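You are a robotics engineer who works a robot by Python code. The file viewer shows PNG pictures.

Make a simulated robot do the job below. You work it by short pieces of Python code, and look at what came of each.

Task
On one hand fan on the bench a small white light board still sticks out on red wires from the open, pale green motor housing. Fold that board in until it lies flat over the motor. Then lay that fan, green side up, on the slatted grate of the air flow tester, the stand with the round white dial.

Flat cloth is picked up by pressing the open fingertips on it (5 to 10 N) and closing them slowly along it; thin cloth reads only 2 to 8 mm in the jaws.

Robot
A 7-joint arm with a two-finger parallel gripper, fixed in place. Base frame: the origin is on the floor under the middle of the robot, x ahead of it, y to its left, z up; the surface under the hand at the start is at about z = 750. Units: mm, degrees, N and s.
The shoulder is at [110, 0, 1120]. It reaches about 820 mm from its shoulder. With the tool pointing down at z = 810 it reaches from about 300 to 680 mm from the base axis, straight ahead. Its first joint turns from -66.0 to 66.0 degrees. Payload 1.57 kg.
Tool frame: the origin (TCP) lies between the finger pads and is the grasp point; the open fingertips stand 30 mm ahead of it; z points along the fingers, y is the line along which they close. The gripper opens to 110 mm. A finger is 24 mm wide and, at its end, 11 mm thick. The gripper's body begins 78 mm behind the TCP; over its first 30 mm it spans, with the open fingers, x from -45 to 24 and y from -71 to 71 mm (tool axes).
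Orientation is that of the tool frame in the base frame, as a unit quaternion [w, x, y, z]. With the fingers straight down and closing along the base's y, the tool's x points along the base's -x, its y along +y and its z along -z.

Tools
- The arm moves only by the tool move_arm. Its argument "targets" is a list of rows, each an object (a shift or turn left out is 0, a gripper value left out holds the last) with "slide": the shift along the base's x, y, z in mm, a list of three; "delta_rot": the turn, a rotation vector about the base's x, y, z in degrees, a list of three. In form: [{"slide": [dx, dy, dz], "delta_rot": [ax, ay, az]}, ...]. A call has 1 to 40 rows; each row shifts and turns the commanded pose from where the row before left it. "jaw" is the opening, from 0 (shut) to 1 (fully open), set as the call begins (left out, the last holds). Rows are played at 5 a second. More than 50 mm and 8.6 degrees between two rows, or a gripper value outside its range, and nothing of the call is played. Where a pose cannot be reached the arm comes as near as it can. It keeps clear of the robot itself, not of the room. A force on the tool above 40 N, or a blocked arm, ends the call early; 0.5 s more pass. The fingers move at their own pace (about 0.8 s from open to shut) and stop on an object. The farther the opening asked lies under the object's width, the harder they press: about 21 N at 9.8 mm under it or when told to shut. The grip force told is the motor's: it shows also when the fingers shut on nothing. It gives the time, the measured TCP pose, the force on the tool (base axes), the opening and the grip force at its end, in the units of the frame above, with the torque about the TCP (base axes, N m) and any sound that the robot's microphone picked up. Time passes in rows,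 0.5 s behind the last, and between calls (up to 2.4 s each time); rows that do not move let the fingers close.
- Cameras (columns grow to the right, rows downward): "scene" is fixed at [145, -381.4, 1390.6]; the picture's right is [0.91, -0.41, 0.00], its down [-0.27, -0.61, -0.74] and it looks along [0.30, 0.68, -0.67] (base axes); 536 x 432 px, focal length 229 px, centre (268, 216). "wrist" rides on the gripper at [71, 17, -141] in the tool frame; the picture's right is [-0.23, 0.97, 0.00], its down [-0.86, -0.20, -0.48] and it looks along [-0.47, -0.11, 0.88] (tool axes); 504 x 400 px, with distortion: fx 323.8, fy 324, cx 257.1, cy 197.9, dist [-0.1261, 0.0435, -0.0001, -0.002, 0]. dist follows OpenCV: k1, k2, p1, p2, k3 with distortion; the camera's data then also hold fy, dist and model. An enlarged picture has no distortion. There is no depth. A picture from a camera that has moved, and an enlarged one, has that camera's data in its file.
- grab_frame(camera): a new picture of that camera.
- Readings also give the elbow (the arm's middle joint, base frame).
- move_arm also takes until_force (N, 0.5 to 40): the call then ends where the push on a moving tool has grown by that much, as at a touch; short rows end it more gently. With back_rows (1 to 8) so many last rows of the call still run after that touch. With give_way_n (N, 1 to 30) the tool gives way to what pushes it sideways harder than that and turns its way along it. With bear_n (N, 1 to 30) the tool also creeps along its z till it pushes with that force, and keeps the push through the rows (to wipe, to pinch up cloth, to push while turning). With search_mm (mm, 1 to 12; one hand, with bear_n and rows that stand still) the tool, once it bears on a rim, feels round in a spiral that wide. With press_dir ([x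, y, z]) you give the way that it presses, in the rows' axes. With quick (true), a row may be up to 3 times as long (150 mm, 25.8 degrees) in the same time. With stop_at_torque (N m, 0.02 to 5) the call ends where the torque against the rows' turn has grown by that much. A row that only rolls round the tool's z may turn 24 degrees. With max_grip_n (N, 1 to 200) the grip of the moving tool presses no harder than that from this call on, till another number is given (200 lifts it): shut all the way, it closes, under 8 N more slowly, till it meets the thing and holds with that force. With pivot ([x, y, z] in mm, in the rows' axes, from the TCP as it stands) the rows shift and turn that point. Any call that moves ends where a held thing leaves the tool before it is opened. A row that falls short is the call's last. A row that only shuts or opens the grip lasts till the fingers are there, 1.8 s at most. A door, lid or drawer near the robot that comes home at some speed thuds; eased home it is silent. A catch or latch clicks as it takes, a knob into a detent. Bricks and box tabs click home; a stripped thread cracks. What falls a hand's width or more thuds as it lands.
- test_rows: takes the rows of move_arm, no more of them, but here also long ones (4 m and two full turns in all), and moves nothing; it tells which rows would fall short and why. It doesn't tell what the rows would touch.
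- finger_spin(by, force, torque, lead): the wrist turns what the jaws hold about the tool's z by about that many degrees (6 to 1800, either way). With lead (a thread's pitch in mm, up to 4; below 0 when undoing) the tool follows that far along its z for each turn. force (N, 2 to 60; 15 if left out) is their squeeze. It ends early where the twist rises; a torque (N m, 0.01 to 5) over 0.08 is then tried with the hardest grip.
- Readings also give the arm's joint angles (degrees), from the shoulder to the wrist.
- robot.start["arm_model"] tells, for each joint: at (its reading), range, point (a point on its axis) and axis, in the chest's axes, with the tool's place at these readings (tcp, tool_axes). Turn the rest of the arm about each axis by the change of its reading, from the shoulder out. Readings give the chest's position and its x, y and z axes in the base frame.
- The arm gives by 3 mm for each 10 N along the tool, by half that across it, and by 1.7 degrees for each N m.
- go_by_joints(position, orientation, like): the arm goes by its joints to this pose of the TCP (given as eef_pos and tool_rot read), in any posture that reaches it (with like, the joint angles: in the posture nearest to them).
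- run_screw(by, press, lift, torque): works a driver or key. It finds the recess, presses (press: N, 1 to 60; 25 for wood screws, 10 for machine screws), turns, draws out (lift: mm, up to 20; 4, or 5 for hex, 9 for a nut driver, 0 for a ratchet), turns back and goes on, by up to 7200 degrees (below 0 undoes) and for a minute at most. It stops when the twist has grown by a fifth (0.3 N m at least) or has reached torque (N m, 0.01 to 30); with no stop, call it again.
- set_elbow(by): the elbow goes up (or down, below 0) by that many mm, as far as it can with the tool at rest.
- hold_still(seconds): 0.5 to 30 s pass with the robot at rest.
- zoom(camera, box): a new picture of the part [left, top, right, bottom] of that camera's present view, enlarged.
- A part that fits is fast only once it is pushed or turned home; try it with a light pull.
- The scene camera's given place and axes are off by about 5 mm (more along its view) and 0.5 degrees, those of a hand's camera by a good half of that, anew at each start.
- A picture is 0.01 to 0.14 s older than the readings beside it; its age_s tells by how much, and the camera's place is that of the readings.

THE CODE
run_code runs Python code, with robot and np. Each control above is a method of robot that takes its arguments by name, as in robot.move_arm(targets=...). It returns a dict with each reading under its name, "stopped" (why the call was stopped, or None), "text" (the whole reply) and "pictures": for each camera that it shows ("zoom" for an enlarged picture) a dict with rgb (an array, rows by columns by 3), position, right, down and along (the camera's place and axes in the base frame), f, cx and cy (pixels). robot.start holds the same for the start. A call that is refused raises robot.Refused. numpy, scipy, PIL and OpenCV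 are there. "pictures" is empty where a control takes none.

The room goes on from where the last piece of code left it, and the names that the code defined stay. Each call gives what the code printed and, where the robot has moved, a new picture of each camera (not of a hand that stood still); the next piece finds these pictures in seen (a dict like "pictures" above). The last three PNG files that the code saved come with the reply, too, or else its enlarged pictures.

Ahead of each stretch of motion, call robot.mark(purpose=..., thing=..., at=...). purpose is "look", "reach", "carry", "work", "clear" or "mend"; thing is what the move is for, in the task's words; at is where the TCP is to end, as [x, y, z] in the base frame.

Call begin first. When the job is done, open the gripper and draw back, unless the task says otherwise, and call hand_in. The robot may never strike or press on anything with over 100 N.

Request:
begin()

```text
The code runs in /workdir/runs/start0.
time: 0.0
eef_pos: [421.7, -60.1, 979.7]
tool_rot: [0.001, 0.0, 1.0, 0.0]
ft_force: [-1.1, -0.8, -0.1]
ft_torque: [-0.01, 0.0, 0.02]
grip_width: 109.9
grip_force: 0.2
joint angles: [2.3, 25.3, -0.1, 124.3, 0.1, 30.4, -2.5]
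elbow: [275.5, -7.8, 1412.4]
chest position: [110.2, -0.1, 1120.2]
chest axes: [[1.0, 0.0, 0.0], [0.0, 1.0, 0.0], [0.0, 0.0, 1.0]]
at 0 s; pictures: scene, wrist
```

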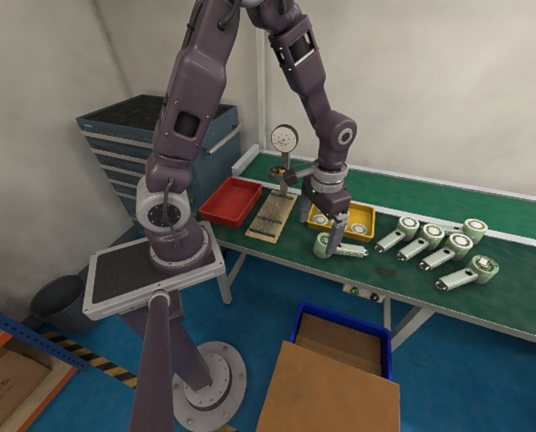

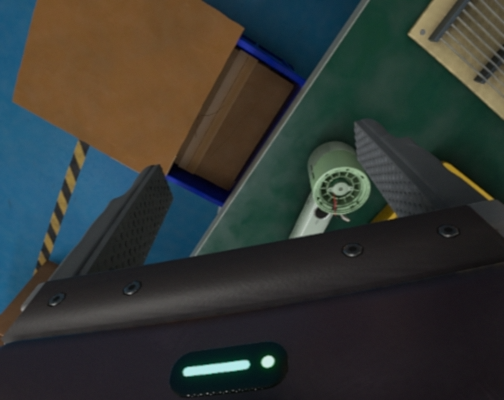

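```python
print(robot.start.keys())
for k,v in robot.start['pictures'].items():
    print(k,{a:b for a,b in v.items() if a!='rgb'})
print(robot.start['arm_model'])
from PIL import Image
def save(p,n): Image.fromarray(p['rgb']).save(n)
z1=robot.zoom(camera='scene',box=[230,110,390,270])['pictures']['zoom']; save(z1,'z1.png')
z2=robot.zoom(camera='scene',box=[360,190,520,310])['pictures']['zoom']; save(z2,'z2.png')
z3=robot.zoom(camera='wrist',box=[280,130,390,250])['pictures']['zoom']; save(z3,'z3.png')
print({a:b for a,b in z1.items() if a!='rgb'}, z1['rgb'].shape)
```

```text
dict_keys(['stopped', 'text', 'time', 'eef_pos', 'tool_rot', 'ft_force', 'ft_torque', 'grip_width', 'grip_force', 'joint angles', 'elbow', 'chest position', 'chest axes', 'pictures', 'arm_model'])
scene {'position': array([ 145. , -381.4, 1390.6]), 'right': array([ 0.9132, -0.4074,  0.    ]), 'down': array([-0.2741, -0.6145, -0.7398]), 'along': array([ 0.3014,  0.6756, -0.6729]), 'f': 228.7, 'cx': 268.0, 'cy': 216.0, 'age_s': 0.027}
wrist {'position': array([ 351.5,  -42. , 1119.5]), 'right': array([ 2.277e-01,  9.738e-01, -5.000e-04]), 'down': array([ 0.8552, -0.1998,  0.4783]), 'along': array([ 0.4656, -0.1094, -0.8783]), 'f': 323.8, 'cx': 257.1, 'cy': 197.9, 'fy': 324.0, 'dist': array([-1.261e-01,  4.350e-02, -1.000e-04, -2.000e-03,  0.000e+00]), 'model': 'radial', 'age_s': 0.047}
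{'at': [2.34, 25.29, -0.11, 124.31, 0.1, 30.4, -2.53], 'range': [[-64.0, 64.0], [-84.0, 118.0], [-147.0, 147.0], [2.0, 147.0], [-164.0, 164.0], [-115.0, 115.0], [-172.0, 172.0]], 'point': [[0.0, 0.0, -114.0], [0.0, 0.0, 0.0], [43.1, -1.8, 91.2], [167.9, -6.9, 292.7], [230.5, -9.6, 239.0], [312.2, -59.7, 96.2], [312.2, -59.7, 32.2]], 'axis': [[0.0, 0.0, -1.0], [0.0408, 0.9992, 0.0], [0.4268, -0.0174, 0.9042], [0.0426, 0.9991, -0.0009], [0.5055, -0.0223, -0.8625], [0.0441, 0.999, 0.0], [0.0001, 0.0, -1.0]], 'slides': [False, False, False, False, False, False, False], 'tcp': [312.2, -59.7, -140.8], 'tool_axes': [[-1.0, -0.0001, -0.0001], [-0.0001, 1.0, 0.0], [0.0001, 0.0, -1.0]]}
{'position': array([ 145. , -381.4, 1390.6]), 'right': array([ 0.9132, -0.4074,  0.    ]), 'down': array([-0.2741, -0.6145, -0.7398]), 'along': array([ 0.3014,  0.6756, -0.6729]), 'f': 617.6, 'cx': 154.6, 'cy': 286.2, 'age_s': 0.027} (432, 536, 3)
at 0 s; pictures: z1.png, z2.png, z3.png
```

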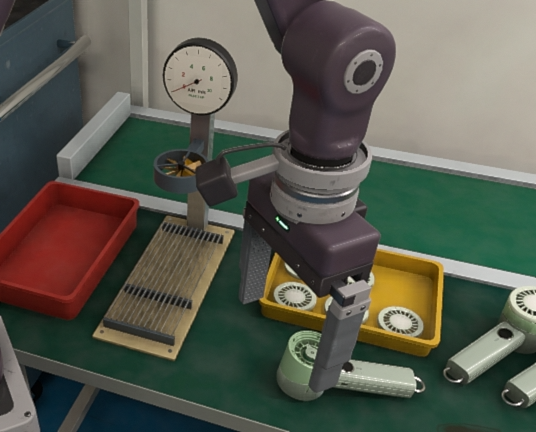

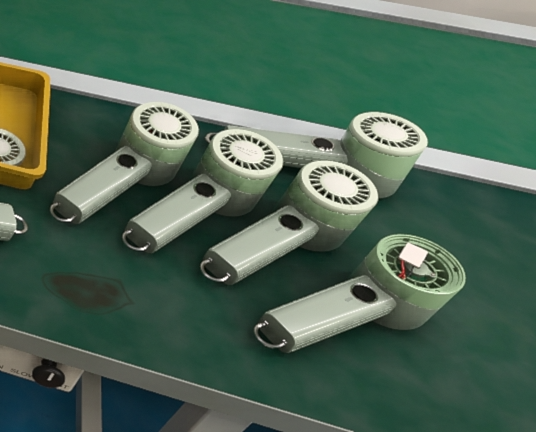

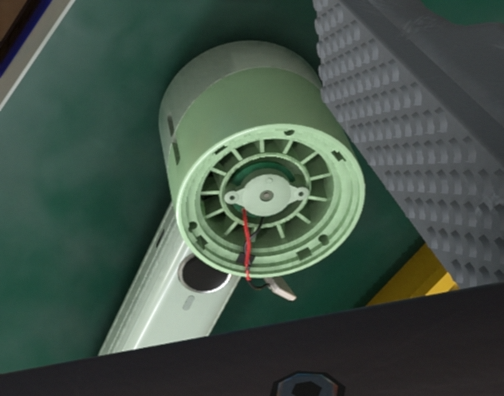

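```python
z1=robot.zoom(camera='scene',box=[460,245,510,285])['pictures']['zoom']; save(z1,'z1.png')
z2=robot.zoom(camera='scene',box=[305,220,375,276])['pictures']['zoom']; save(z2,'z2.png')
z3=robot.zoom(camera='wrist',box=[305,165,385,229])['pictures']['zoom']; save(z3,'z3.png')
for z in (z1,z2,z3): print({a:b for a,b in z.items() if a!='rgb'}, z['rgb'].shape)
```

```text
{'position': array([ 145. , -381.4, 1390.6]), 'right': array([ 0.9132, -0.4074,  0.    ]), 'down': array([-0.2741, -0.6145, -0.7398]), 'along': array([ 0.3014,  0.6756, -0.6729]), 'f': 2452.1, 'cx': -2058.2, 'cy': -309.3, 'age_s': 0.027} (432, 536, 3)
{'position': array([ 145. , -381.4, 1390.6]), 'right': array([ 0.9132, -0.4074,  0.    ]), 'down': array([-0.2741, -0.6145, -0.7398]), 'along': array([ 0.3014,  0.6756, -0.6729]), 'f': 1751.5, 'cx': -283.3, 'cy': -29.0, 'age_s': 0.027} (432, 536, 3)
{'position': array([ 351.5,  -42. , 1119.5]), 'right': array([ 2.277e-01,  9.738e-01, -5.000e-04]), 'down': array([ 0.8552, -0.1998,  0.4783]), 'along': array([ 0.4656, -0.1094, -0.8783]), 'f': 1957.8, 'cx': -289.2, 'cy': 203.4, 'age_s': 0.047} (396, 504, 3)
at 0 s; pictures: z1.png, z2.png, z3.png
```

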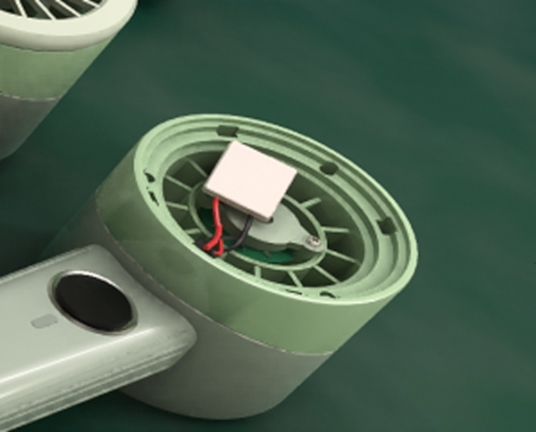

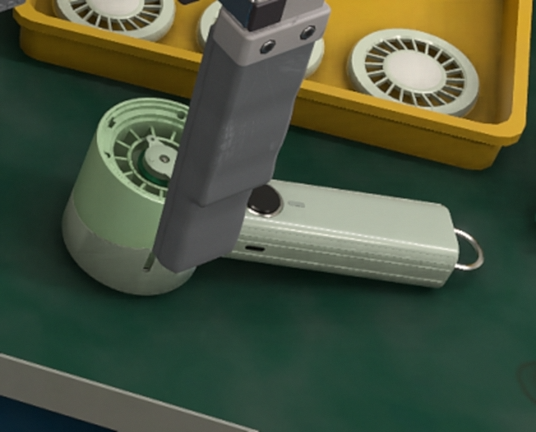

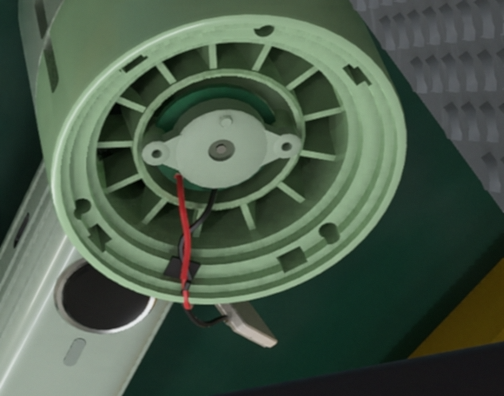

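```python
import cv2
from scipy.spatial.transform import Rotation as Rot
np.set_printoptions(precision=2,suppress=True)
def axes(p):
    return np.array([p['right'],p['down'],p['along']]).T
def ray(p,u,v):
    f=p['f']; fy=p.get('fy',f)
    if p.get('dist') is not None:
        K=np.array([[f,0,p['cx']],[0,fy,p['cy']],[0,0,1]])
        x,y=cv2.undistortPoints(np.array([[[u,v]]],float),K,np.array(p['dist'])).ravel()
    else: x,y=(u-p['cx'])/f,(v-p['cy'])/fy
    d=axes(p)@np.array([x,y,1]); return np.array(p['position'],float),d/np.linalg.norm(d)
def onz(p,u,v,z):
    o,d=ray(p,u,v); return o+d*(z-o[2])/d[2]
def proj(p,P):
    P=np.atleast_2d(P).astype(float); c=(P-p['position'])@axes(p)
    f=p['f']; fy=p.get('fy',f)
    K=np.array([[f,0,p['cx']],[0,fy,p['cy']],[0,0,1]])
    d=np.array(p['dist']) if p.get('dist') is not None else np.zeros(5)
    return cv2.projectPoints(c,np.zeros(3),np.zeros(3),K,d)[0].reshape(-1,2)
def tri(*obs):
    A=np.zeros((3,3));b=np.zeros(3);rs=[]
    for p,u,v in obs:
        o,d=ray(p,u,v);M=np.eye(3)-np.outer(d,d);A+=M;b+=M@o;rs.append((o,M))
    X=np.linalg.solve(A,b)
    return X,[round(float(np.linalg.norm(M@(X-o))),2) for o,M in rs]
zR,zS,zW=z1,z2,z3
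S0=robot.start['pictures']['scene'];W0=robot.start['pictures']['wrist']
print('motor centre',tri((zS,164,159),(zW,221,150)))
print('button',tri((zS,263,199),(zW,104,295)))
print('icon',tri((zS,296,204),(zW,75,351)))
print('lug',tri((zS,153,139),(zW,287,146)))
for uv in [(440,287),(470,250),(130,294)]: print(onz(zS,*uv,750),onz(zS,*uv,770))
t1=robot.zoom(camera='scene',box=[235,180,315,250])['pictures']['zoom']; save(t1,'z1.png')
t2=robot.zoom(camera='scene',box=[235,118,335,205])['pictures']['zoom']; save(t2,'z2.png')
t3=robot.zoom(camera='wrist',box=[394,0,504,110])['pictures']['zoom']; save(t3,'z3.png')
```

```text
motor centre (array([531.7 ,   9.97, 807.52]), [4.13, 4.13])
button (array([574.19, -12.1 , 782.66]), [4.86, 4.86])
icon (array([587.59, -19.42, 780.52]), [4.75, 4.75])
lug (array([533.43,  21.44, 808.17]), [4.32, 4.32])
[644.74 -66.42 750.  ] [629.14 -76.25 770.  ]
[671.98 -55.33 750.  ] [655.53 -65.51 770.  ]
[514.12 -12.44 750.  ] [502.59 -23.96 770.  ]
at 0 s; pictures: z1.png, z2.png, z3.png
```

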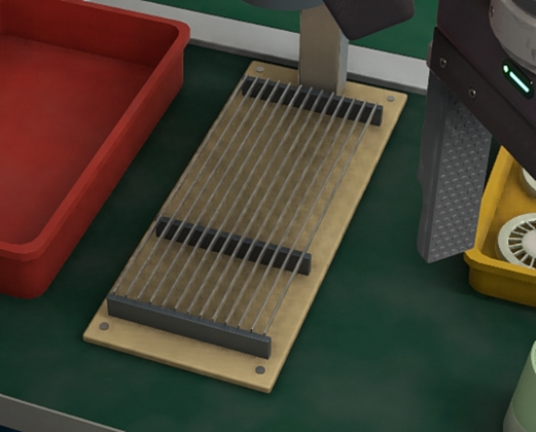

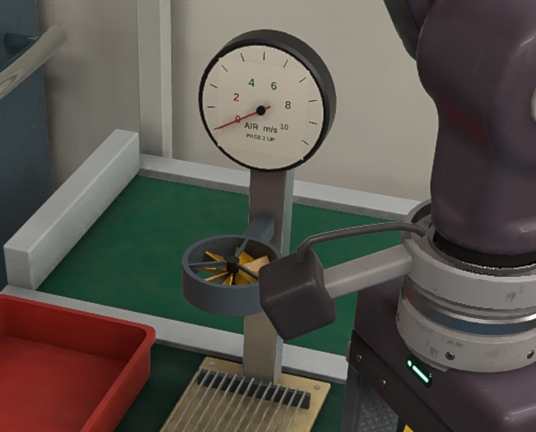

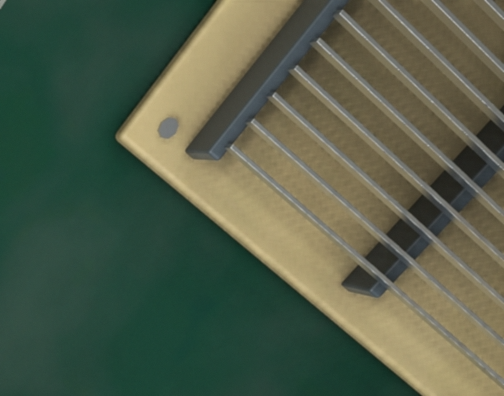

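```python
print('screw',tri((t1,260,370),(t3,168,127)))
print('corner',tri((t1,270,389),(t3,117,136)))
print('endbar top corner',tri((t1,268,343),(t3,187,151)))
print('midbar',tri((t1,310,257),(t3,380,295)))
for n,uv in dict(c1=(270,389),c2=(84,335),c3=(252,61),c4=(407,95),s1=(260,370),s2=(104,326),s3=(260,70),s4=(390,99)).items(): print(n,onz(t1,*uv,756))
for n,uv in dict(g1=(264,335),g2=(114,293),g3=(252,78),g4=(378,106)).items(): print(n,onz(t1,*uv,770))
for n,uv in dict(c1=(117,136),s1=(168,127)).items(): print('w',n,onz(t3,*uv,756))
for n,uv in dict(post_l=(299,86),post_r=(336,94)).items(): print(n,onz(t1,*uv,765))
for z in (820,840,860,880,900): print('ring',z,onz(t2,233,266,z))
for z in (920,960,1000,1020): print('dial',z,onz(t2,261,110,z))
for n,uv in dict(a=(310,206),b=(307,222),c=(373,237),d=(376,207)).items(): print('tray',n,onz(S0,*uv,780))
# fan details from wrist
for z in (800,805,810):
    print(z,[onz(zW,*uv,z) for uv in [(221,150),(52,190),(405,130),(250,15),(210,304),(183,270)]])
```

```text
screw (array([391.25, 123.2 , 762.41]), [1.69, 1.69])
corner (array([390.44, 108.09, 761.6 ]), [1.88, 1.88])
endbar top corner (array([394.76, 117.35, 789.31]), [0.11, 0.11])
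midbar (array([452.76, 181.44, 780.27]), [1.65, 1.65])
c1 [393.94 111.01 756.  ]
c2 [308.34 196.95 756.  ]
c3 [522.78 414.43 756.  ]
c4 [609.73 328.72 756.  ]
s1 [394.89 126.98 756.  ]
s2 [322.22 199.09 756.  ]
s3 [523.45 401.44 756.  ]
s4 [595.84 329.58 756.  ]
g1 [403.46 140.15 770.  ]
g2 [333.78 210.14 770.  ]
g3 [505.51 377.58 770.  ]
g4 [574.   310.15 770.  ]
w c1 [389.64 111.77 756.  ]
w s1 [390.73 127.43 756.  ]
post_l [535.89 360.63 765.  ]
post_r [556.3  340.87 765.  ]
ring 820 [570.2  456.62 820.  ]
ring 840 [555.29 427.24 840.  ]
ring 860 [540.39 397.87 860.  ]
ring 880 [525.49 368.5  880.  ]
ring 900 [510.58 339.12 900.  ]
dial 920 [645.22 555.82 920.  ]
dial 960 [602.7  476.16 960.  ]
dial 1000 [ 560.18  396.5  1000.  ]
dial 1020 [ 538.92  356.67 1020.  ]
tray a [603.6 216.9 780. ]
tray b [541.83 138.97 780.  ]
tray c [718.24 -25.23 780.  ]
tray d [850.11  99.84 780.  ]
800 [array([531.27,  11.69, 800.  ]), array([532.49, -19.65, 800.  ]), array([534.8 ,  44.75, 800.  ]), array([505.65,  19.53, 800.  ]), array([563.89,   6.13, 800.  ]), array([555.18,   1.98, 800.  ])]
805 [array([528.46,  10.85, 805.  ]), array([529.65, -20.  , 805.  ]), array([531.93,  43.39, 805.  ]), array([503.23,  18.56, 805.  ]), array([560.57,   5.38, 805.  ]), array([551.99,   1.29, 805.  ])]
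810 [array([525.65,  10.01, 810.  ]), array([526.82, -20.35, 810.  ]), array([529.06,  42.03, 810.  ]), array([500.82,  17.6 , 810.  ]), array([557.24,   4.63, 810.  ]), array([548.8,   0.6, 810. ])]
at 0 s; pictures: none, as the robot has not moved
```

```python
b1=robot.zoom(camera='wrist',box=[322,198,358,228])['pictures']['zoom']; save(b1,'z1.png')
b2=robot.zoom(camera='scene',box=[472,252,498,273])['pictures']['zoom']; save(b2,'z2.png')
b3=robot.zoom(camera='scene',box=[430,240,510,300])['pictures']['zoom']; save(b3,'z3.png')
```

```text
at 0 s; pictures: z1.png, z2.png, z3.png
```

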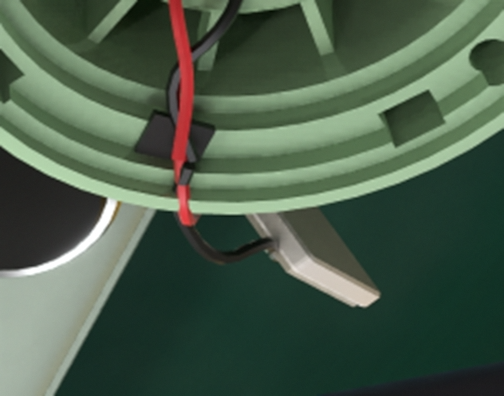

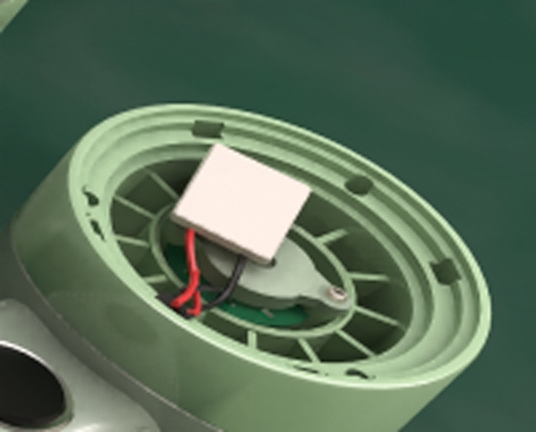

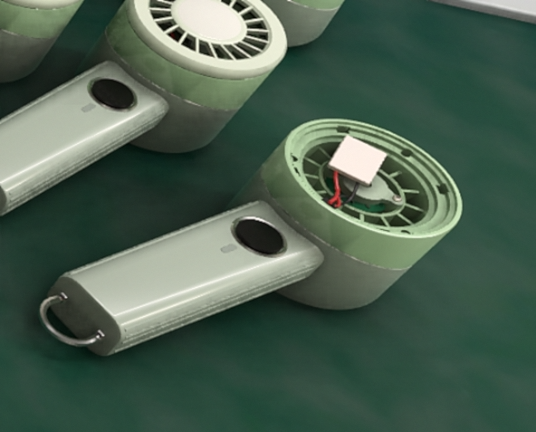

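```python
def Rq(q): return Rot.from_quat([q[1],q[2],q[3],q[0]])
def Rdown(xang):
    a=np.radians(xang); x=np.array([np.cos(a),np.sin(a),0]); z=np.array([0,0,-1.]); return Rot.from_matrix(np.array([x,np.cross(z,x),z]).T)
last=robot.start
def state(r):
    print('t',r['time'],'pos',np.array(r['eef_pos']),'F',np.array(r['ft_force']),'T',np.array(r['ft_torque']),'w',r['grip_width'],'gf',r['grip_force'],'stop',r['stopped'],'J',np.array(r['joint angles']))
def rows_to(p0,R0,p1,R1,step=30,astep=8,n=None,ease=True):
    d=np.array(p1,float)-np.array(p0,float); rv=(R1*R0.inv()).as_rotvec(degrees=True)
    if n is None: n=max(1,int(np.ceil(max(np.linalg.norm(d)/step,np.linalg.norm(rv)/astep))))
    w=np.ones(n)
    if ease and n>=2: w=np.r_[0.5,np.ones(n-1),0.5]
    w=w/w.sum()
    return [dict(slide=(d*k).tolist(),delta_rot=(rv*k).tolist()) for k in w]
def cur(): return np.array(last['eef_pos'],float),Rq(last['tool_rot'])
def play(rows,**kw):
    global last
    last=robot.move_arm(targets=rows,**kw); state(last); return last
p0,R0=cur()
rows=rows_to(p0,R0,[572,-5,900],Rdown(245))
print(robot.test_rows(targets=rows)['text'])
robot.mark(purpose='reach',thing='small white light board',at=[572,-5,900])
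r=play(rows)
W1=robot.grab_frame(camera='wrist')['pictures']['wrist']
uv=proj(W1,[555,5,800])[0];print(uv)
c1=robot.zoom(camera='wrist',box=[int(uv[0]-75),int(uv[1]-60),int(uv[0]+75),int(uv[1]+60)])['pictures']['zoom']; save(c1,'z1.png')
c2=robot.zoom(camera='scene',box=[305,220,375,276])['pictures']['zoom']; save(c2,'z2.png')
```

```text
every row is in reach
t 2.5 pos [571.8  -4.8 899.1] F [0.2 0.6 0.2] T [-0.01  0.03  0.  ] w 109.9 gf 0.1 stop None J [  6.2  52.   18.4  91.8 -22.7  40.3 -41.8]
[282.34 128.79]
at 3 s; pictures: scene, wrist, z1.png, z2.png
```

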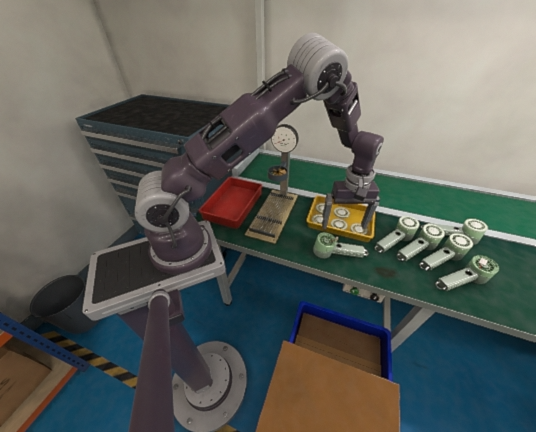

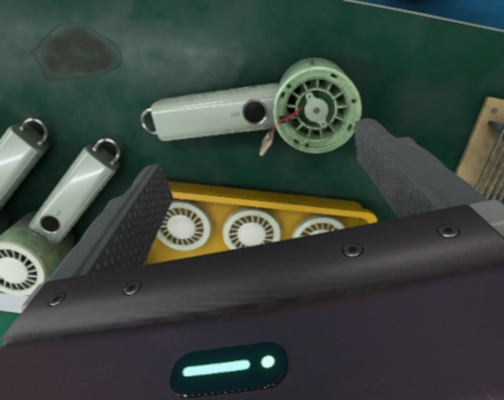

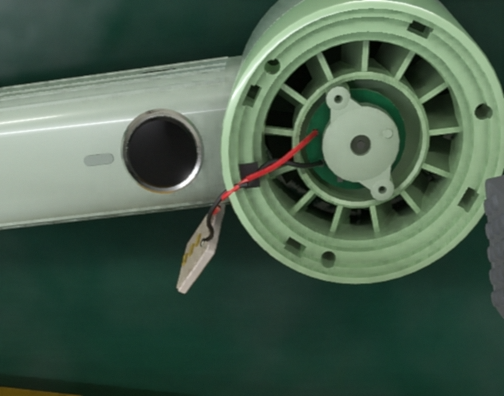

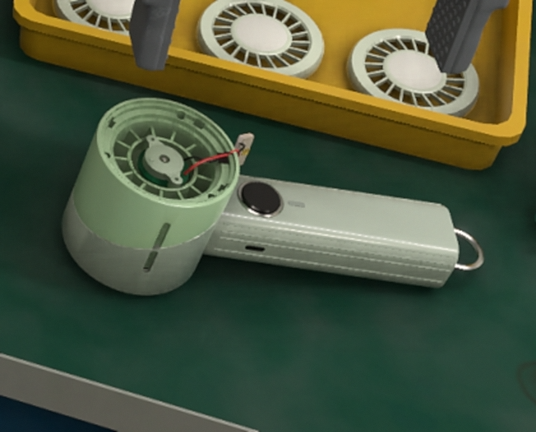

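```python
d1=robot.zoom(camera='wrist',box=[246,112,306,160])['pictures']['zoom']; save(d1,'z1.png')
d2=robot.zoom(camera='scene',box=[322,232,346,251])['pictures']['zoom']; save(d2,'z2.png')
d3=robot.zoom(camera='wrist',box=[240,52,380,163])['pictures']['zoom']; save(d3,'z3.png')
```

```text
at 3 s; pictures: z1.png, z2.png, z3.png
```

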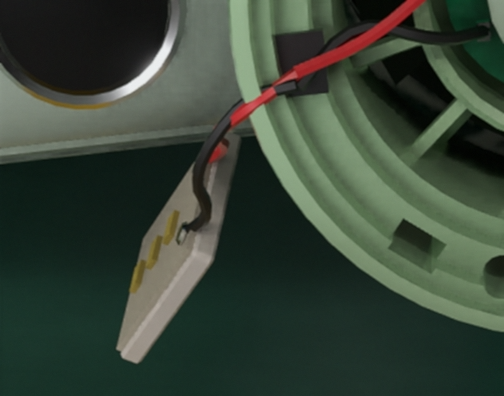

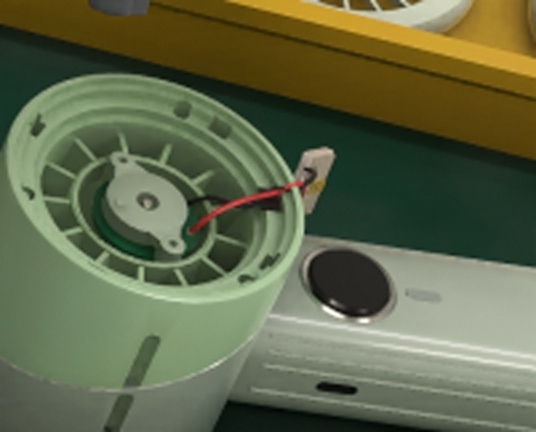

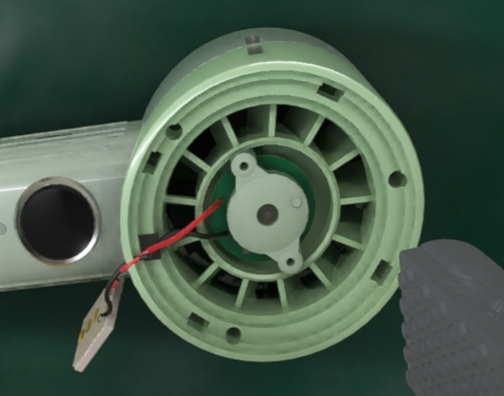

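```python
from scipy.optimize import least_squares
for p in (zW,W0,b1,t3,W1,c1,d1,d3): p['cam']='w'
for p in (zS,S0,t1,t2,c2,d2,b2,b3,zR): p['cam']='s'
OB=dict(
 motor=[(zW,221,150),(d3,267,214),(d2,147,202)],
 lugA=[(zW,287,146),(d3,290,262),(d2,122,159)],
 lugB=[(zW,156,153),(d3,244,166),(d2,174,244)],
 button=[(zW,104,295),(c1,162,151),(d2,348,283)],
 icon=[(zW,75,351),(c1,99,159),(d2,424,296)],
 tape=[(b1,175,139),(d1,302,63),(d2,268,200)],
 h1=[(zW,263,30),(d3,397,179)],
 h2=[(zW,329,233),(d3,233,335),(d2,183,109)],
 h3=[(zW,82,207),(d3,174,131)],
 s1=[(zW,292,260),(d3,198,321),(d2,220,127)],
 s2=[(zW,356,75),(d3,382,271)],
 screw=[(t1,260,370),(t3,168,127)],
 corner=[(t1,270,389),(t3,117,136)],
)
def corr(p,x):
    k=x[:6] if p['cam']=='w' else x[6:12]
    A=axes(p); q=dict(p); q['position']=np.array(p['position'])+A@k[:3]
    B=A@Rot.from_rotvec(k[3:],degrees=True).as_matrix()
    q['right'],q['down'],q['along']=B.T
    return q
def bundle(OB):
    names=list(OB); X0=np.concatenate([tri(*OB[n])[0] for n in names])
    sig=np.array([3,3,3,.3,.3,.3,5,5,8,.5,.5,.5])
    def res(x):
        r=list(x[:12]/sig)
        for i,n in enumerate(names):
            P=x[12+3*i:15+3*i]
            for p,u,v in OB[n]:
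                o,d=ray(corr(p,x),u,v); e=(P-o)-d*((P-o)@d); r+=list(e/(0.4 if p['cam']=='w' else 0.6))
        return np.array(r)
    s=least_squares(res,np.r_[np.zeros(12),X0])
    print('cal',s.x[:12],'cost',s.cost)
    return s.x[:12],{n:s.x[12+3*i:15+3*i] for i,n in enumerate(names)}
CAL,PT=bundle(OB)
for n in PT: print(n,PT[n])
def C(p): return corr(p,CAL)
def tric(*obs): return tri(*[(C(p),u,v) for p,u,v in obs])
print('C1',tric((d1,204,254),(b1,291,262)),tric((d1,204,254),(b1,291,262),(d2,308,153)))
print('C2',tric((d1,129,356),(b1,372,300)),tric((d1,129,356),(b1,372,300),(d2,331,151)))
print('C4',tric((d1,143,238),(d2,311,212)))
print('blackpad',tric((d1,185,234),(b1,272,247)))
print('blackbend',tric((d1,204,215),(b1,222,259)))
print('redtop',tric((d1,236,118),(b1,187,220)))
print('wirejoint',tric((d1,296,73),(b1,180,160)))
print('yellow',tric((d1,155,252),(d2,316,187)))
```

```text
cal [-2.65  1.64 -0.54 -0.12 -0.11 -0.05 -0.84  1.85  8.   -0.29 -0.08  0.19] cost 2.775863606980127
motor [530.01   7.34 805.37]
lugA [531.71  19.02 805.88]
lugB [528.35  -4.08 804.92]
button [569.44 -15.46 784.37]
icon [583.75 -22.99 781.12]
tape [553.94  -2.24 804.48]
h1 [505.    15.89 811.82]
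h2 [550.76  24.64 807.28]
h3 [535.78 -18.9  805.89]
s1 [555.17  17.4  806.88]
s2 [517.23  30.79 811.73]
screw [392.83 127.88 747.89]
corner [391.67 111.62 748.41]
C1 (array([572.65,   7.62, 799.43]), [0.49, 0.49]) (array([572.28,   7.54, 800.42]), [0.42, 0.67, 0.31])
C2 (array([588.1 ,  16.36, 785.23]), [0.1, 0.1]) (array([588.14,  16.29, 785.38]), [0.11, 0.16, 0.2])
C4 (array([580.96,   9.94, 775.16]), [0.12, 0.12])
blackpad (array([573.82,   6.58, 794.59]), [0.17, 0.17])
blackbend (array([569.43,   2.39, 802.47]), [1.75, 1.75])
redtop (array([561.54,  -2.33, 805.96]), [0.0, 0.0])
wirejoint (array([554.71,  -2.42, 806.78]), [0.07, 0.07])
yellow (array([579.04,   9.03, 785.28]), [0.03, 0.03])
at 3 s; pictures: none, as the robot has not moved
```

```python
for z in (805,812):
    Q=[onz(C(b2),*uv,z) for uv in [(218,143),(312,186),(271,256),(172,213),(178,305),(335,293),(280,245)]]
    print(z,np.array(Q),[np.linalg.norm(Q[i]-Q[(i+1)%4]) for i in range(4)])
def crop(p,box,k,name,pts=None,lines=None,grid=True):
    im=p['rgb'][box[1]:box[3],box[0]:box[2]]
    im=cv2.resize(im,None,fx=k,fy=k,interpolation=cv2.INTER_CUBIC).copy()
    T=lambda q:(int(round((q[0]-box[0]+.5)*k)),int(round((q[1]-box[1]+.5)*k)))
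    if grid:
        for x in range((box[0]//20+1)*20,box[2],20):
            cv2.line(im,T((x,box[1])),T((x,box[1]+3)),(255,255,0),1);cv2.putText(im,str(x),(T((x,0))[0]-12,28),0,.4,(255,255,0),1)
        for y in range((box[1]//20+1)*20,box[3],20):
            cv2.line(im,T((box[0],y)),T((box[0]+3,y)),(255,255,0),1);cv2.putText(im,str(y),(16,T((0,y))[1]+4),0,.4,(255,255,0),1)
    if pts is not None:
        for q in pts: cv2.circle(im,T(q),3,(0,255,255),1)
    if lines is not None:
        for a,b in lines: cv2.line(im,T(a),T(b),(255,0,255),1,cv2.LINE_AA)
    Image.fromarray(im).save(name)
crop(d1,[90,20,350,380],3,'z1.png')
crop(b1,[120,90,400,320],4,'z2.png')
crop(d2,[230,120,370,240],6,'z3.png')
```

```text
805 [[ 928.42 -250.28  805.  ]
 [ 934.29 -264.09  805.  ]
 [ 910.33 -270.97  805.  ]
 [ 903.43 -257.08  805.  ]
 [ 883.12 -270.74  805.  ]
 [ 912.55 -281.07  805.  ]
 [ 914.48 -270.1   805.  ]] [np.float64(15.008131591812168), np.float64(24.9357582464055), np.float64(15.511147320693278), np.float64(25.895387405045707)]
812 [[ 918.96 -251.81  812.  ]
 [ 924.76 -265.45  812.  ]
 [ 901.09 -272.25  812.  ]
 [ 894.27 -258.53  812.  ]
 [ 874.21 -272.02  812.  ]
 [ 903.28 -282.23  812.  ]
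 [ 905.19 -271.39  812.  ]] [np.float64(14.826639337068194), np.float64(24.634211917323487), np.float64(15.323572132957342), np.float64(25.58223634964207)]
at 3 s; pictures: z1.png, z2.png, z3.png
```

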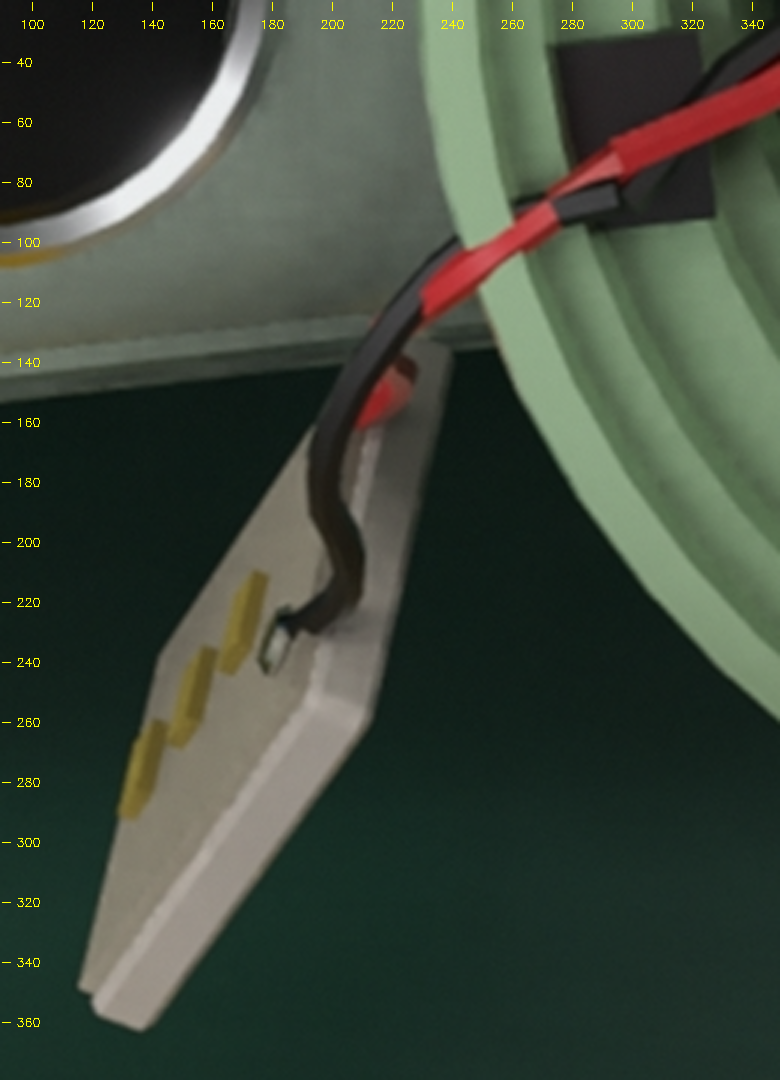

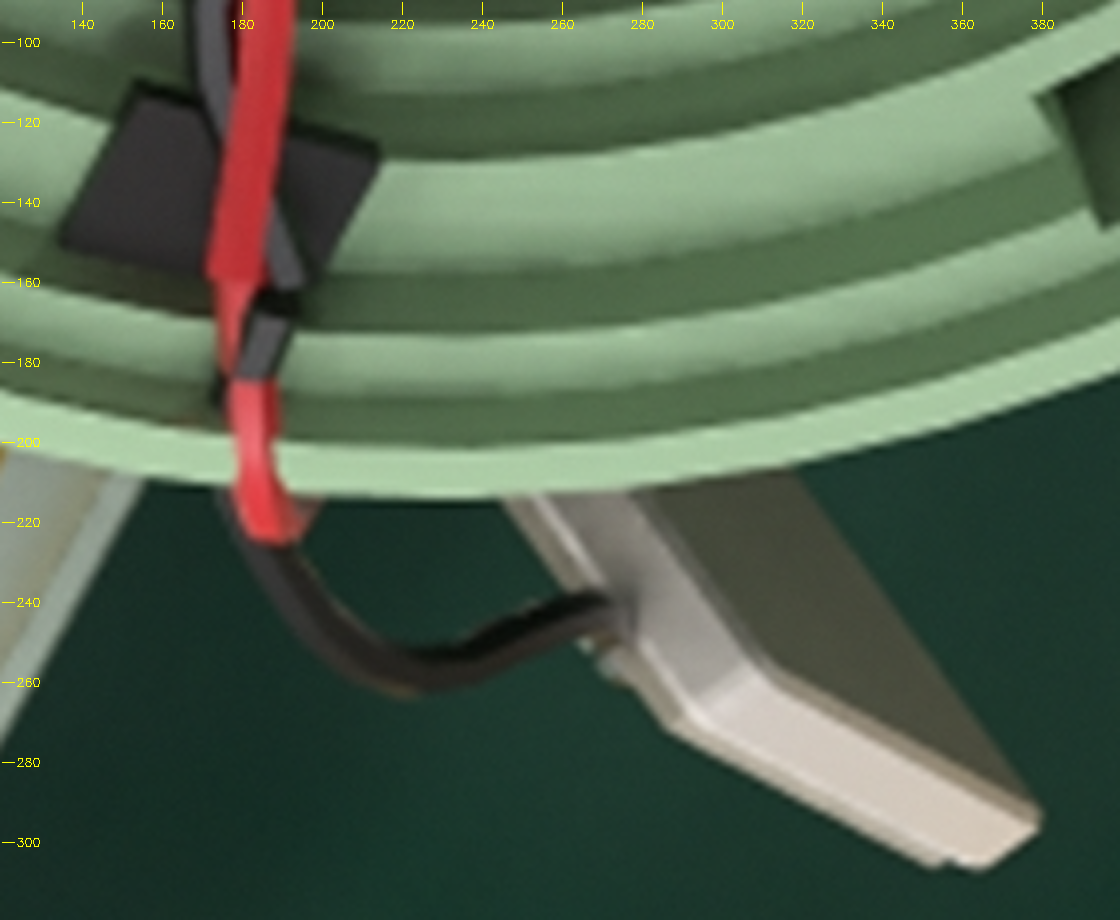

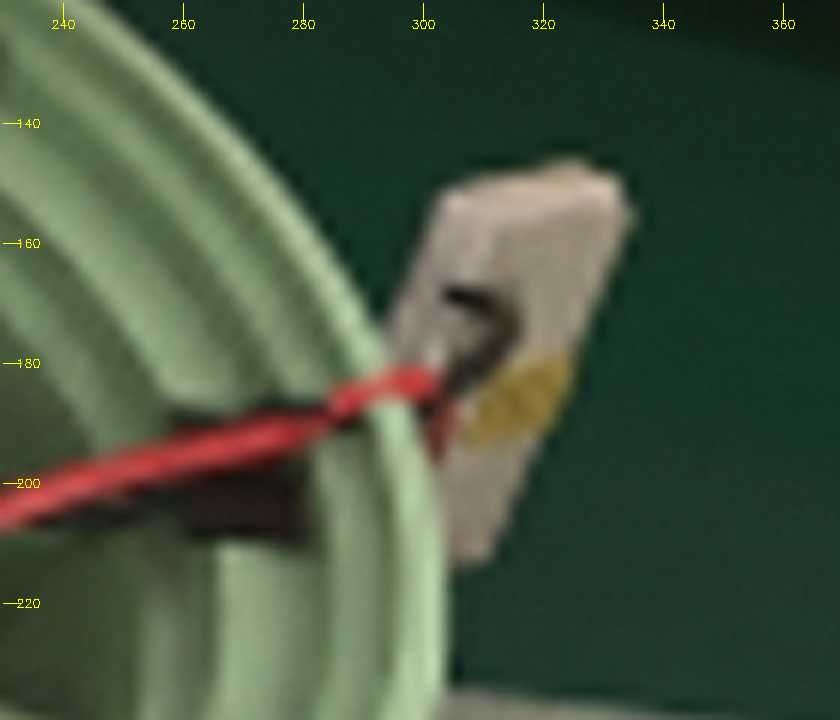

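```python
# rim circle fit
rimobs=[(d3,[(121,212),(425,212),(272,361),(272,62),(165,105),(381,105),(165,318),(377,320)]),
        (zW,[(52,190),(406,135),(250,15),(210,304)]),
        (b1,[(120,204),(160,210),(240,214),(320,206),(400,181)]),
        (d1,[(230,40),(237,90),(255,135),(290,195),(350,258)]),
        (d2,[(248,120),(280,155),(300,190),(304,220)])]
def nrm(a,b): 
    v=np.array([a,b,1.]);return v/np.linalg.norm(v)
def onplane(p,u,v,c,n):
    o,d=ray(p,u,v); return o+d*((c-o)@n)/(d@n)
def rres(x):
    return [np.linalg.norm(onplane(C(p),u,v,x[:3],nrm(*x[3:5]))-x[:3])-x[5] for p,L in rimobs for u,v in L]
s=least_squares(rres,[530,7,810,.1,-.05,32]);print('rim',s.x,s.fun)
RC=s.x[:3];RN=nrm(*s.x[3:5]);RR=s.x[5];print(RN,np.degrees(np.arccos(RN[2])))
# board: local u (long), w (left), n (white)
bobs=[(d1,(1,-1,-1),(116,350)),(d1,(1,-1,1),(138,363)),(d1,(-1,-1,-1),(191,250)),(d1,(-1,-1,1),(214,259)),(d1,(1,1,-1),(142,237)),(d1,(-1,1,1),(241,136)),
      (b1,(1,-1,-1),(355,308)),(b1,(1,-1,1),(382,295)),(b1,(-1,-1,-1),(286,272)),(b1,(-1,-1,1),(311,255)),
      (d2,(1,-1,-1),(336,153)),(d2,(1,-1,1),(326,145)),(d2,(-1,-1,1),(303,151)),(d2,(1,1,-1),(311,214))]
def bfit(bobs,x0,fix=None):
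    def f(x):
        R=Rot.from_rotvec(x[3:6]);r=[]
        h=x[6:9] if fix is None else fix
        for p,sg,uv in bobs:
            P=x[:3]+R.apply(np.array(sg)*h);o,d=ray(C(p),*uv);r+=list((P-o)-d*((P-o)@d))
        return r
    s=least_squares(f,x0);return s
u=np.array([.67,.37,-.64]);n=np.array([-.57,.81,-.115]);M=np.array([u,np.cross(n,u),n]).T
s=bfit(bobs,np.r_[576.5,9,787.5,Rot.from_matrix(M).as_rotvec(),11,7,1.2])
BC=s.x[:3];BR=Rot.from_rotvec(s.x[3:6]);BH=s.x[6:9];print('board',BC,BH*2,np.abs(s.fun).max());print(BR.as_matrix().T)
J=tric((d1,296,79),(b1,184,161))[0];print('J',J,'board in own frame',BR.inv().apply(BC-J))
hx=PT['icon']-PT['button'];print(hx)
e=(onz(C(W1),153,119,768));print('handle end',e)
hx=e-RC;hx-=RN*(hx@RN);hx/=np.linalg.norm(hx);FR=Rot.from_matrix(np.array([hx,np.cross(RN,hx),RN]).T);print('hx',hx,np.degrees(np.arctan2(hx[1],hx[0])))
print('fan frame: J',FR.inv().apply(J-RC),'BC',FR.inv().apply(BC-RC));print((FR.inv()*BR).as_matrix().T)
FP={k:FR.inv().apply(v-RC) for k,v in PT.items()};print(FP)
crop(b2,[60,90,500,400],2,'z1.png')
```

```text
rim [530.53   7.03 811.45   0.13  -0.07  31.41] [-0.23  0.13 -0.09 -0.2   0.73 -0.65 -0.97  0.91 -0.43 -0.48  0.3  -0.
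  0.18 -0.02 -0.11 -0.04 -0.34  0.17  0.41  0.21  0.08 -0.07  0.29 -0.01
  0.3  -0.04]
[ 0.13 -0.07  0.99] 8.292107914527671
board [576.6    9.5  787.07] [21.9  14.68  2.65] 0.42358267993427035
[[ 0.69  0.37 -0.62]
 [-0.52 -0.34 -0.78]
 [-0.5   0.87 -0.04]]
J [555.03  -2.   806.6 ] board in own frame [31.28  0.21 -0.  ]
[14.31 -7.54 -3.25]
handle end [644.44 -62.77 768.  ]
hx [ 0.84 -0.52 -0.14] -31.445028937505896
fan frame: J [26.04  5.09 -1.08] BC [ 41.13  26.24 -18.5 ]
[[ 0.48  0.68 -0.55]
 [-0.15 -0.56 -0.82]
 [-0.86  0.48 -0.16]]
{'motor': array([ 0.27,  0.03, -6.11]), 'lugA': array([-4.39, 10.88, -6.21]), 'lugB': array([  4.84, -10.58,  -5.95]), 'button': array([ 48.36,   1.23, -20.31]), 'icon': array([ 64.8 ,   2.26, -21.2 ]), 'tape': array([25.55,  4.33, -3.3 ]), 'h1': array([-26.19,  -5.74,  -3.47]), 'h2': array([ 8.58, 25.6 , -2.83]), 'h3': array([ 18.61, -19.36,  -3.  ]), 's1': array([16.1 , 21.72, -2.16]), 's2': array([-23.54,  13.35,  -3.07]), 'screw': array([-169.47,   31.74,  -88.75]), 'corner': array([-162.14,   17.25,  -87.23])}
at 3 s; pictures: z1.png
```

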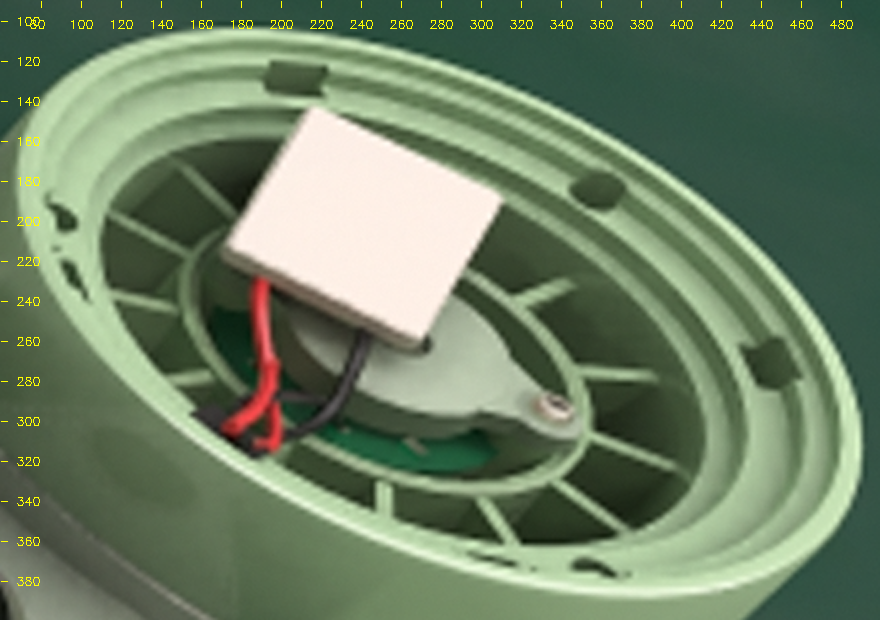

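```python
FP['s3']=FR.inv().apply(tric((zW,133,64),(d3,330,91))[0]-RC);print(FP['s3'])
JF=FR.inv().apply(J-RC)
robs=[(b2,'h1',(358,185)),(b2,'s2',(445,272)),(b2,'s3',(207,128)),(b2,'lugA',(337,293)),(b2,'motor',(268,261)),(b2,'h3',(91,197)),(b2,'h2',(358,375)),(b3,'button',(259,236)),(b3,'icon',(228,249))]
def f(x):
    R=Rot.from_rotvec(x[3:6]);r=[]
    for p,k,uv in robs:
        P=x[:3]+R.apply(FP[k]);o,d=ray(C(p),*uv);r+=list((P-o)-d*((P-o)@d))
    r.append((x[2]-811.5)/3)
    return r
s=least_squares(f,np.r_[910,-270,811,(Rot.from_euler('z',205,degrees=True)*FR).as_rotvec()]);print(s.x[:3],np.abs(s.fun).max())
RC2=s.x[:3];FR2=Rot.from_rotvec(s.x[3:6]);print(FR2.as_matrix().T)
J2=RC2+FR2.apply(JF)
ob=[((1,1,1),(216,141)),((1,-1,1),(313,189)),((-1,-1,1),(271,258)),((-1,1,1),(171,211))]
def f(x):
    R=Rot.from_rotvec(x);r=[]
    for sg,uv in ob:
        P=J2+R.apply(np.array(sg)*BH+[31.3,0,0]);o,d=ray(C(b2),*uv);r+=list((P-o)-d*((P-o)@d))
    return r
s=least_squares(f,[0,0,.2]);print(np.abs(s.fun).max())
BF=FR2.inv()*Rot.from_rotvec(s.x);print('folded in fan frame');print(BF.as_matrix().T,JF+BF.apply([31.3,0,0]))
B0=FR.inv()*BR
rv=(BF*B0.inv()).as_rotvec(degrees=True);print(np.linalg.norm(rv),rv/np.linalg.norm(rv),'in board frame',BF.inv().apply(rv/np.linalg.norm(rv)))
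for seq in ('ZYX','YZX','XYZ','YXZ','ZXY','XZY'): print(seq,(BF.inv()*B0).as_euler(seq,degrees=True),B0.as_euler(seq,degrees=True))
```

```text
[-12.83 -24.12  -2.73]
[ 906.35 -270.47  811.65] 0.992477692896145
[[-0.98  0.16 -0.14]
 [-0.16 -0.99  0.01]
 [-0.14  0.03  0.99]]
0.5807081161646863
folded in fan frame
[[-0.9  -0.44 -0.01]
 [ 0.44 -0.9   0.01]
 [-0.01  0.01  1.  ]] [-1.99 -8.83 -1.29]
137.0094508750888 [-0.37  0.73  0.57] in board frame [ 0.   -0.82  0.58]
ZYX [-151.38   33.57 -100.61] [  54.6    33.48 -101.39]
YZX [142.91 -23.52  62.6 ] [  48.78   42.84 -139.21]
XYZ [ 100.67   34.07 -152.  ] [-108.97  -59.56   17.5 ]
YXZ [105.32  54.49 -43.41] [-100.81  -28.63  129.23]
ZXY [-42.66 -54.98 105.51] [164.66 -54.85 106.62]
XZY [-62.74 -22.88 142.55] [-124.17    8.76  -60.73]
at 3 s; pictures: none, as the robot has not moved
```

```python
p0,R0=cur()
rows=rows_to(p0,R0,[581,33,852],Rdown(255),step=18)
robot.mark(purpose='reach',thing='small white light board',at=[581,33,808])
r=play(rows,jaw=0.0)
W2=robot.grab_frame(camera='wrist')['pictures']['wrist'];W2['cam']='w'
def zoomat(cam,base,P,half,name=None):
    uv=proj(C(base),P)[0]
    H,Wd=base['rgb'].shape[:2];hh=half*0.8
    u=min(max(uv[0],half),Wd-half);v=min(max(uv[1],hh),H-hh)
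    z=robot.zoom(camera=cam,box=[int(u-half),int(v-hh),int(u+half),int(v+hh)])['pictures']['zoom'];z['cam']=cam[0]
    if name: save(z,name)
    return z
e1=zoomat('wrist',W2,[535,5,808],75,'z1.png')
e2=zoomat('wrist',W2,[577,18,805],50,'z2.png')
e3=zoomat('scene',S0,[570,15,810],22,'z3.png')
```

```text
t 4.0 pos [581.9  33.4 852.7] F [ 0.2  0.9 -1.2] T [ 0.01 -0.02  0.01] w 0.1 gf 15.6 stop None J [  1.4  58.7  18.1  90.1 -27.4  35.2 -43.9]
at 4 s; pictures: scene, wrist, z1.png, z2.png, z3.png
```

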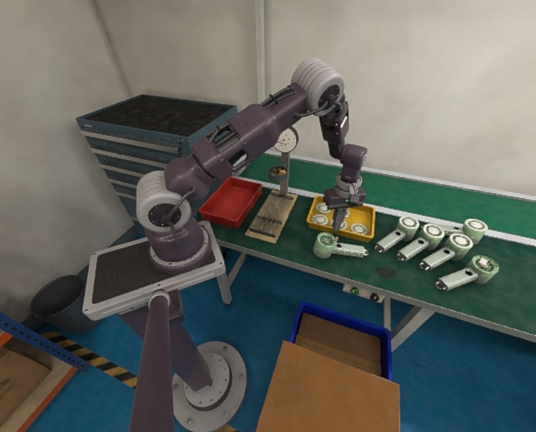

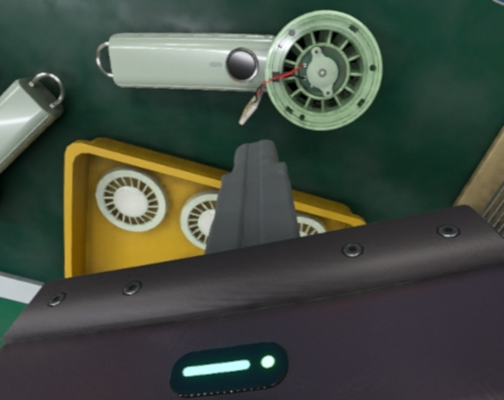

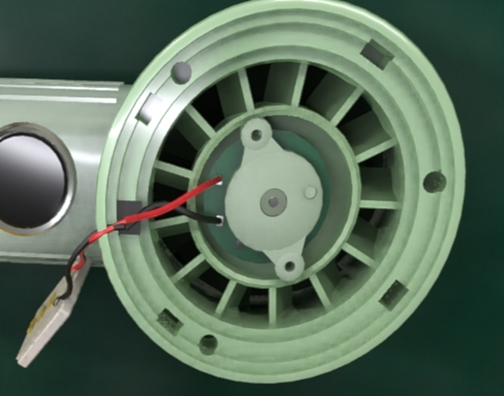

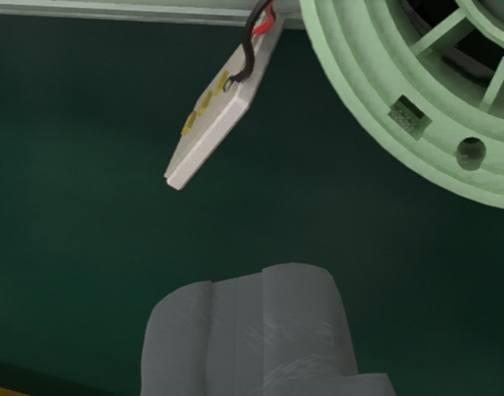

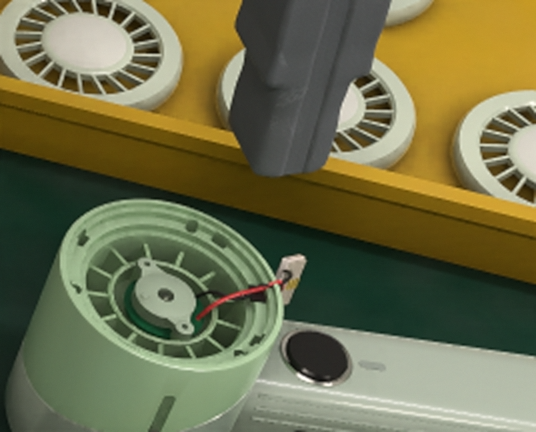

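```python
for k,uv in dict(motor=(273,202),lugA=(289,267),lugB=(256,135),tape=(129,217),h1=(434,182),h2=(208,344),h3=(181,72),s1=(168,321),s2=(393,295)).items(): OB[k].append((e1,*uv))
OB['s3']=[(zW,133,64),(d3,330,91),(e1,376,53)]
OB['button'].append((W2,242,64));OB['icon'].append((W2,215.5,64))
p2,R2=cur();tipP=p2+R2.apply([12,0,30])
print('tip pred',proj(C(e2),tipP),proj(e2,tipP),proj(C(e3),tipP))
KN=[(e2,236,276,tipP),(e3,278,176,tipP)]
def bundle(OB,KN):
    names=list(OB); X0=np.concatenate([tri(*OB[n])[0] for n in names])
    sig=np.array([2.5,2.5,3,.3,.3,.3,4,4,8,.5,.5,.5])
    def res(x):
        r=list(x[:12]/sig)
        for i,n in enumerate(names):
            P=x[12+3*i:15+3*i]
            for p,u,v in OB[n]:
                o,d=ray(corr(p,x),u,v); e=(P-o)-d*((P-o)@d); r+=list(e/(0.8 if p['cam']=='w' else 0.8))
        for p,u,v,P in KN:
            o,d=ray(corr(p,x),u,v); e=(P-o)-d*((P-o)@d); r+=list(e/0.6)
        return np.array(r)
    s=least_squares(res,np.r_[np.zeros(12),X0])
    print('cal',s.x[:12],'cost',s.cost,s.fun[-6:])
    return s.x[:12],{n:s.x[12+3*i:15+3*i] for i,n in enumerate(names)}
CAL0,PT0=CAL,PT
CAL,PT=bundle(OB,KN)
for n in PT: print(n,PT[n],tric(*OB[n])[1])
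crop(e2,[120,240,400,396],3,'z1.png');crop(e3,[210,80,380,200],5,'z2.png')
```

```text
tip pred [[254.29 286.39]] [[227.86 303.52]] [[290.63 165.34]]
cal [-1.07  2.58 -3.31 -0.34 -0.31  0.03 -1.08  0.77  9.39 -0.01  0.11  0.59] cost 14.436679788616706 [-1.68  0.94 -0.03  2.19 -2.03  0.24]
motor [529.81   7.05 811.17] [0.13, 0.38, 0.41, 0.05]
lugA [531.54  18.59 811.8 ] [0.31, 0.36, 0.38, 0.11]
lugB [528.19  -4.28 810.7 ] [0.27, 0.58, 0.71, 0.02]
button [568.61 -15.8  790.71] [0.05, 0.55, 0.36, 0.32]
icon [583.   -23.3  787.27] [0.24, 0.53, 0.58, 0.27]
tape [553.4   -2.58 810.44] [0.11, 0.37, 0.37, 0.14]
h1 [505.06  15.86 816.92] [0.27, 0.36, 0.17]
h2 [550.34  24.   813.4 ] [0.35, 0.4, 0.5, 0.12]
h3 [535.36 -18.89 811.67] [0.04, 0.23, 0.25]
s1 [554.91  16.9  812.66] [0.3, 0.44, 0.45, 0.3]
s2 [517.3   30.63 816.71] [0.23, 0.42, 0.27]
screw [393.18 124.19 759.34] [0.25, 0.25]
corner [392.09 108.54 759.31] [0.2, 0.2]
s3 [506.81  -6.69 815.83] [0.04, 0.3, 0.33]
at 4 s; pictures: z1.png, z2.png
```

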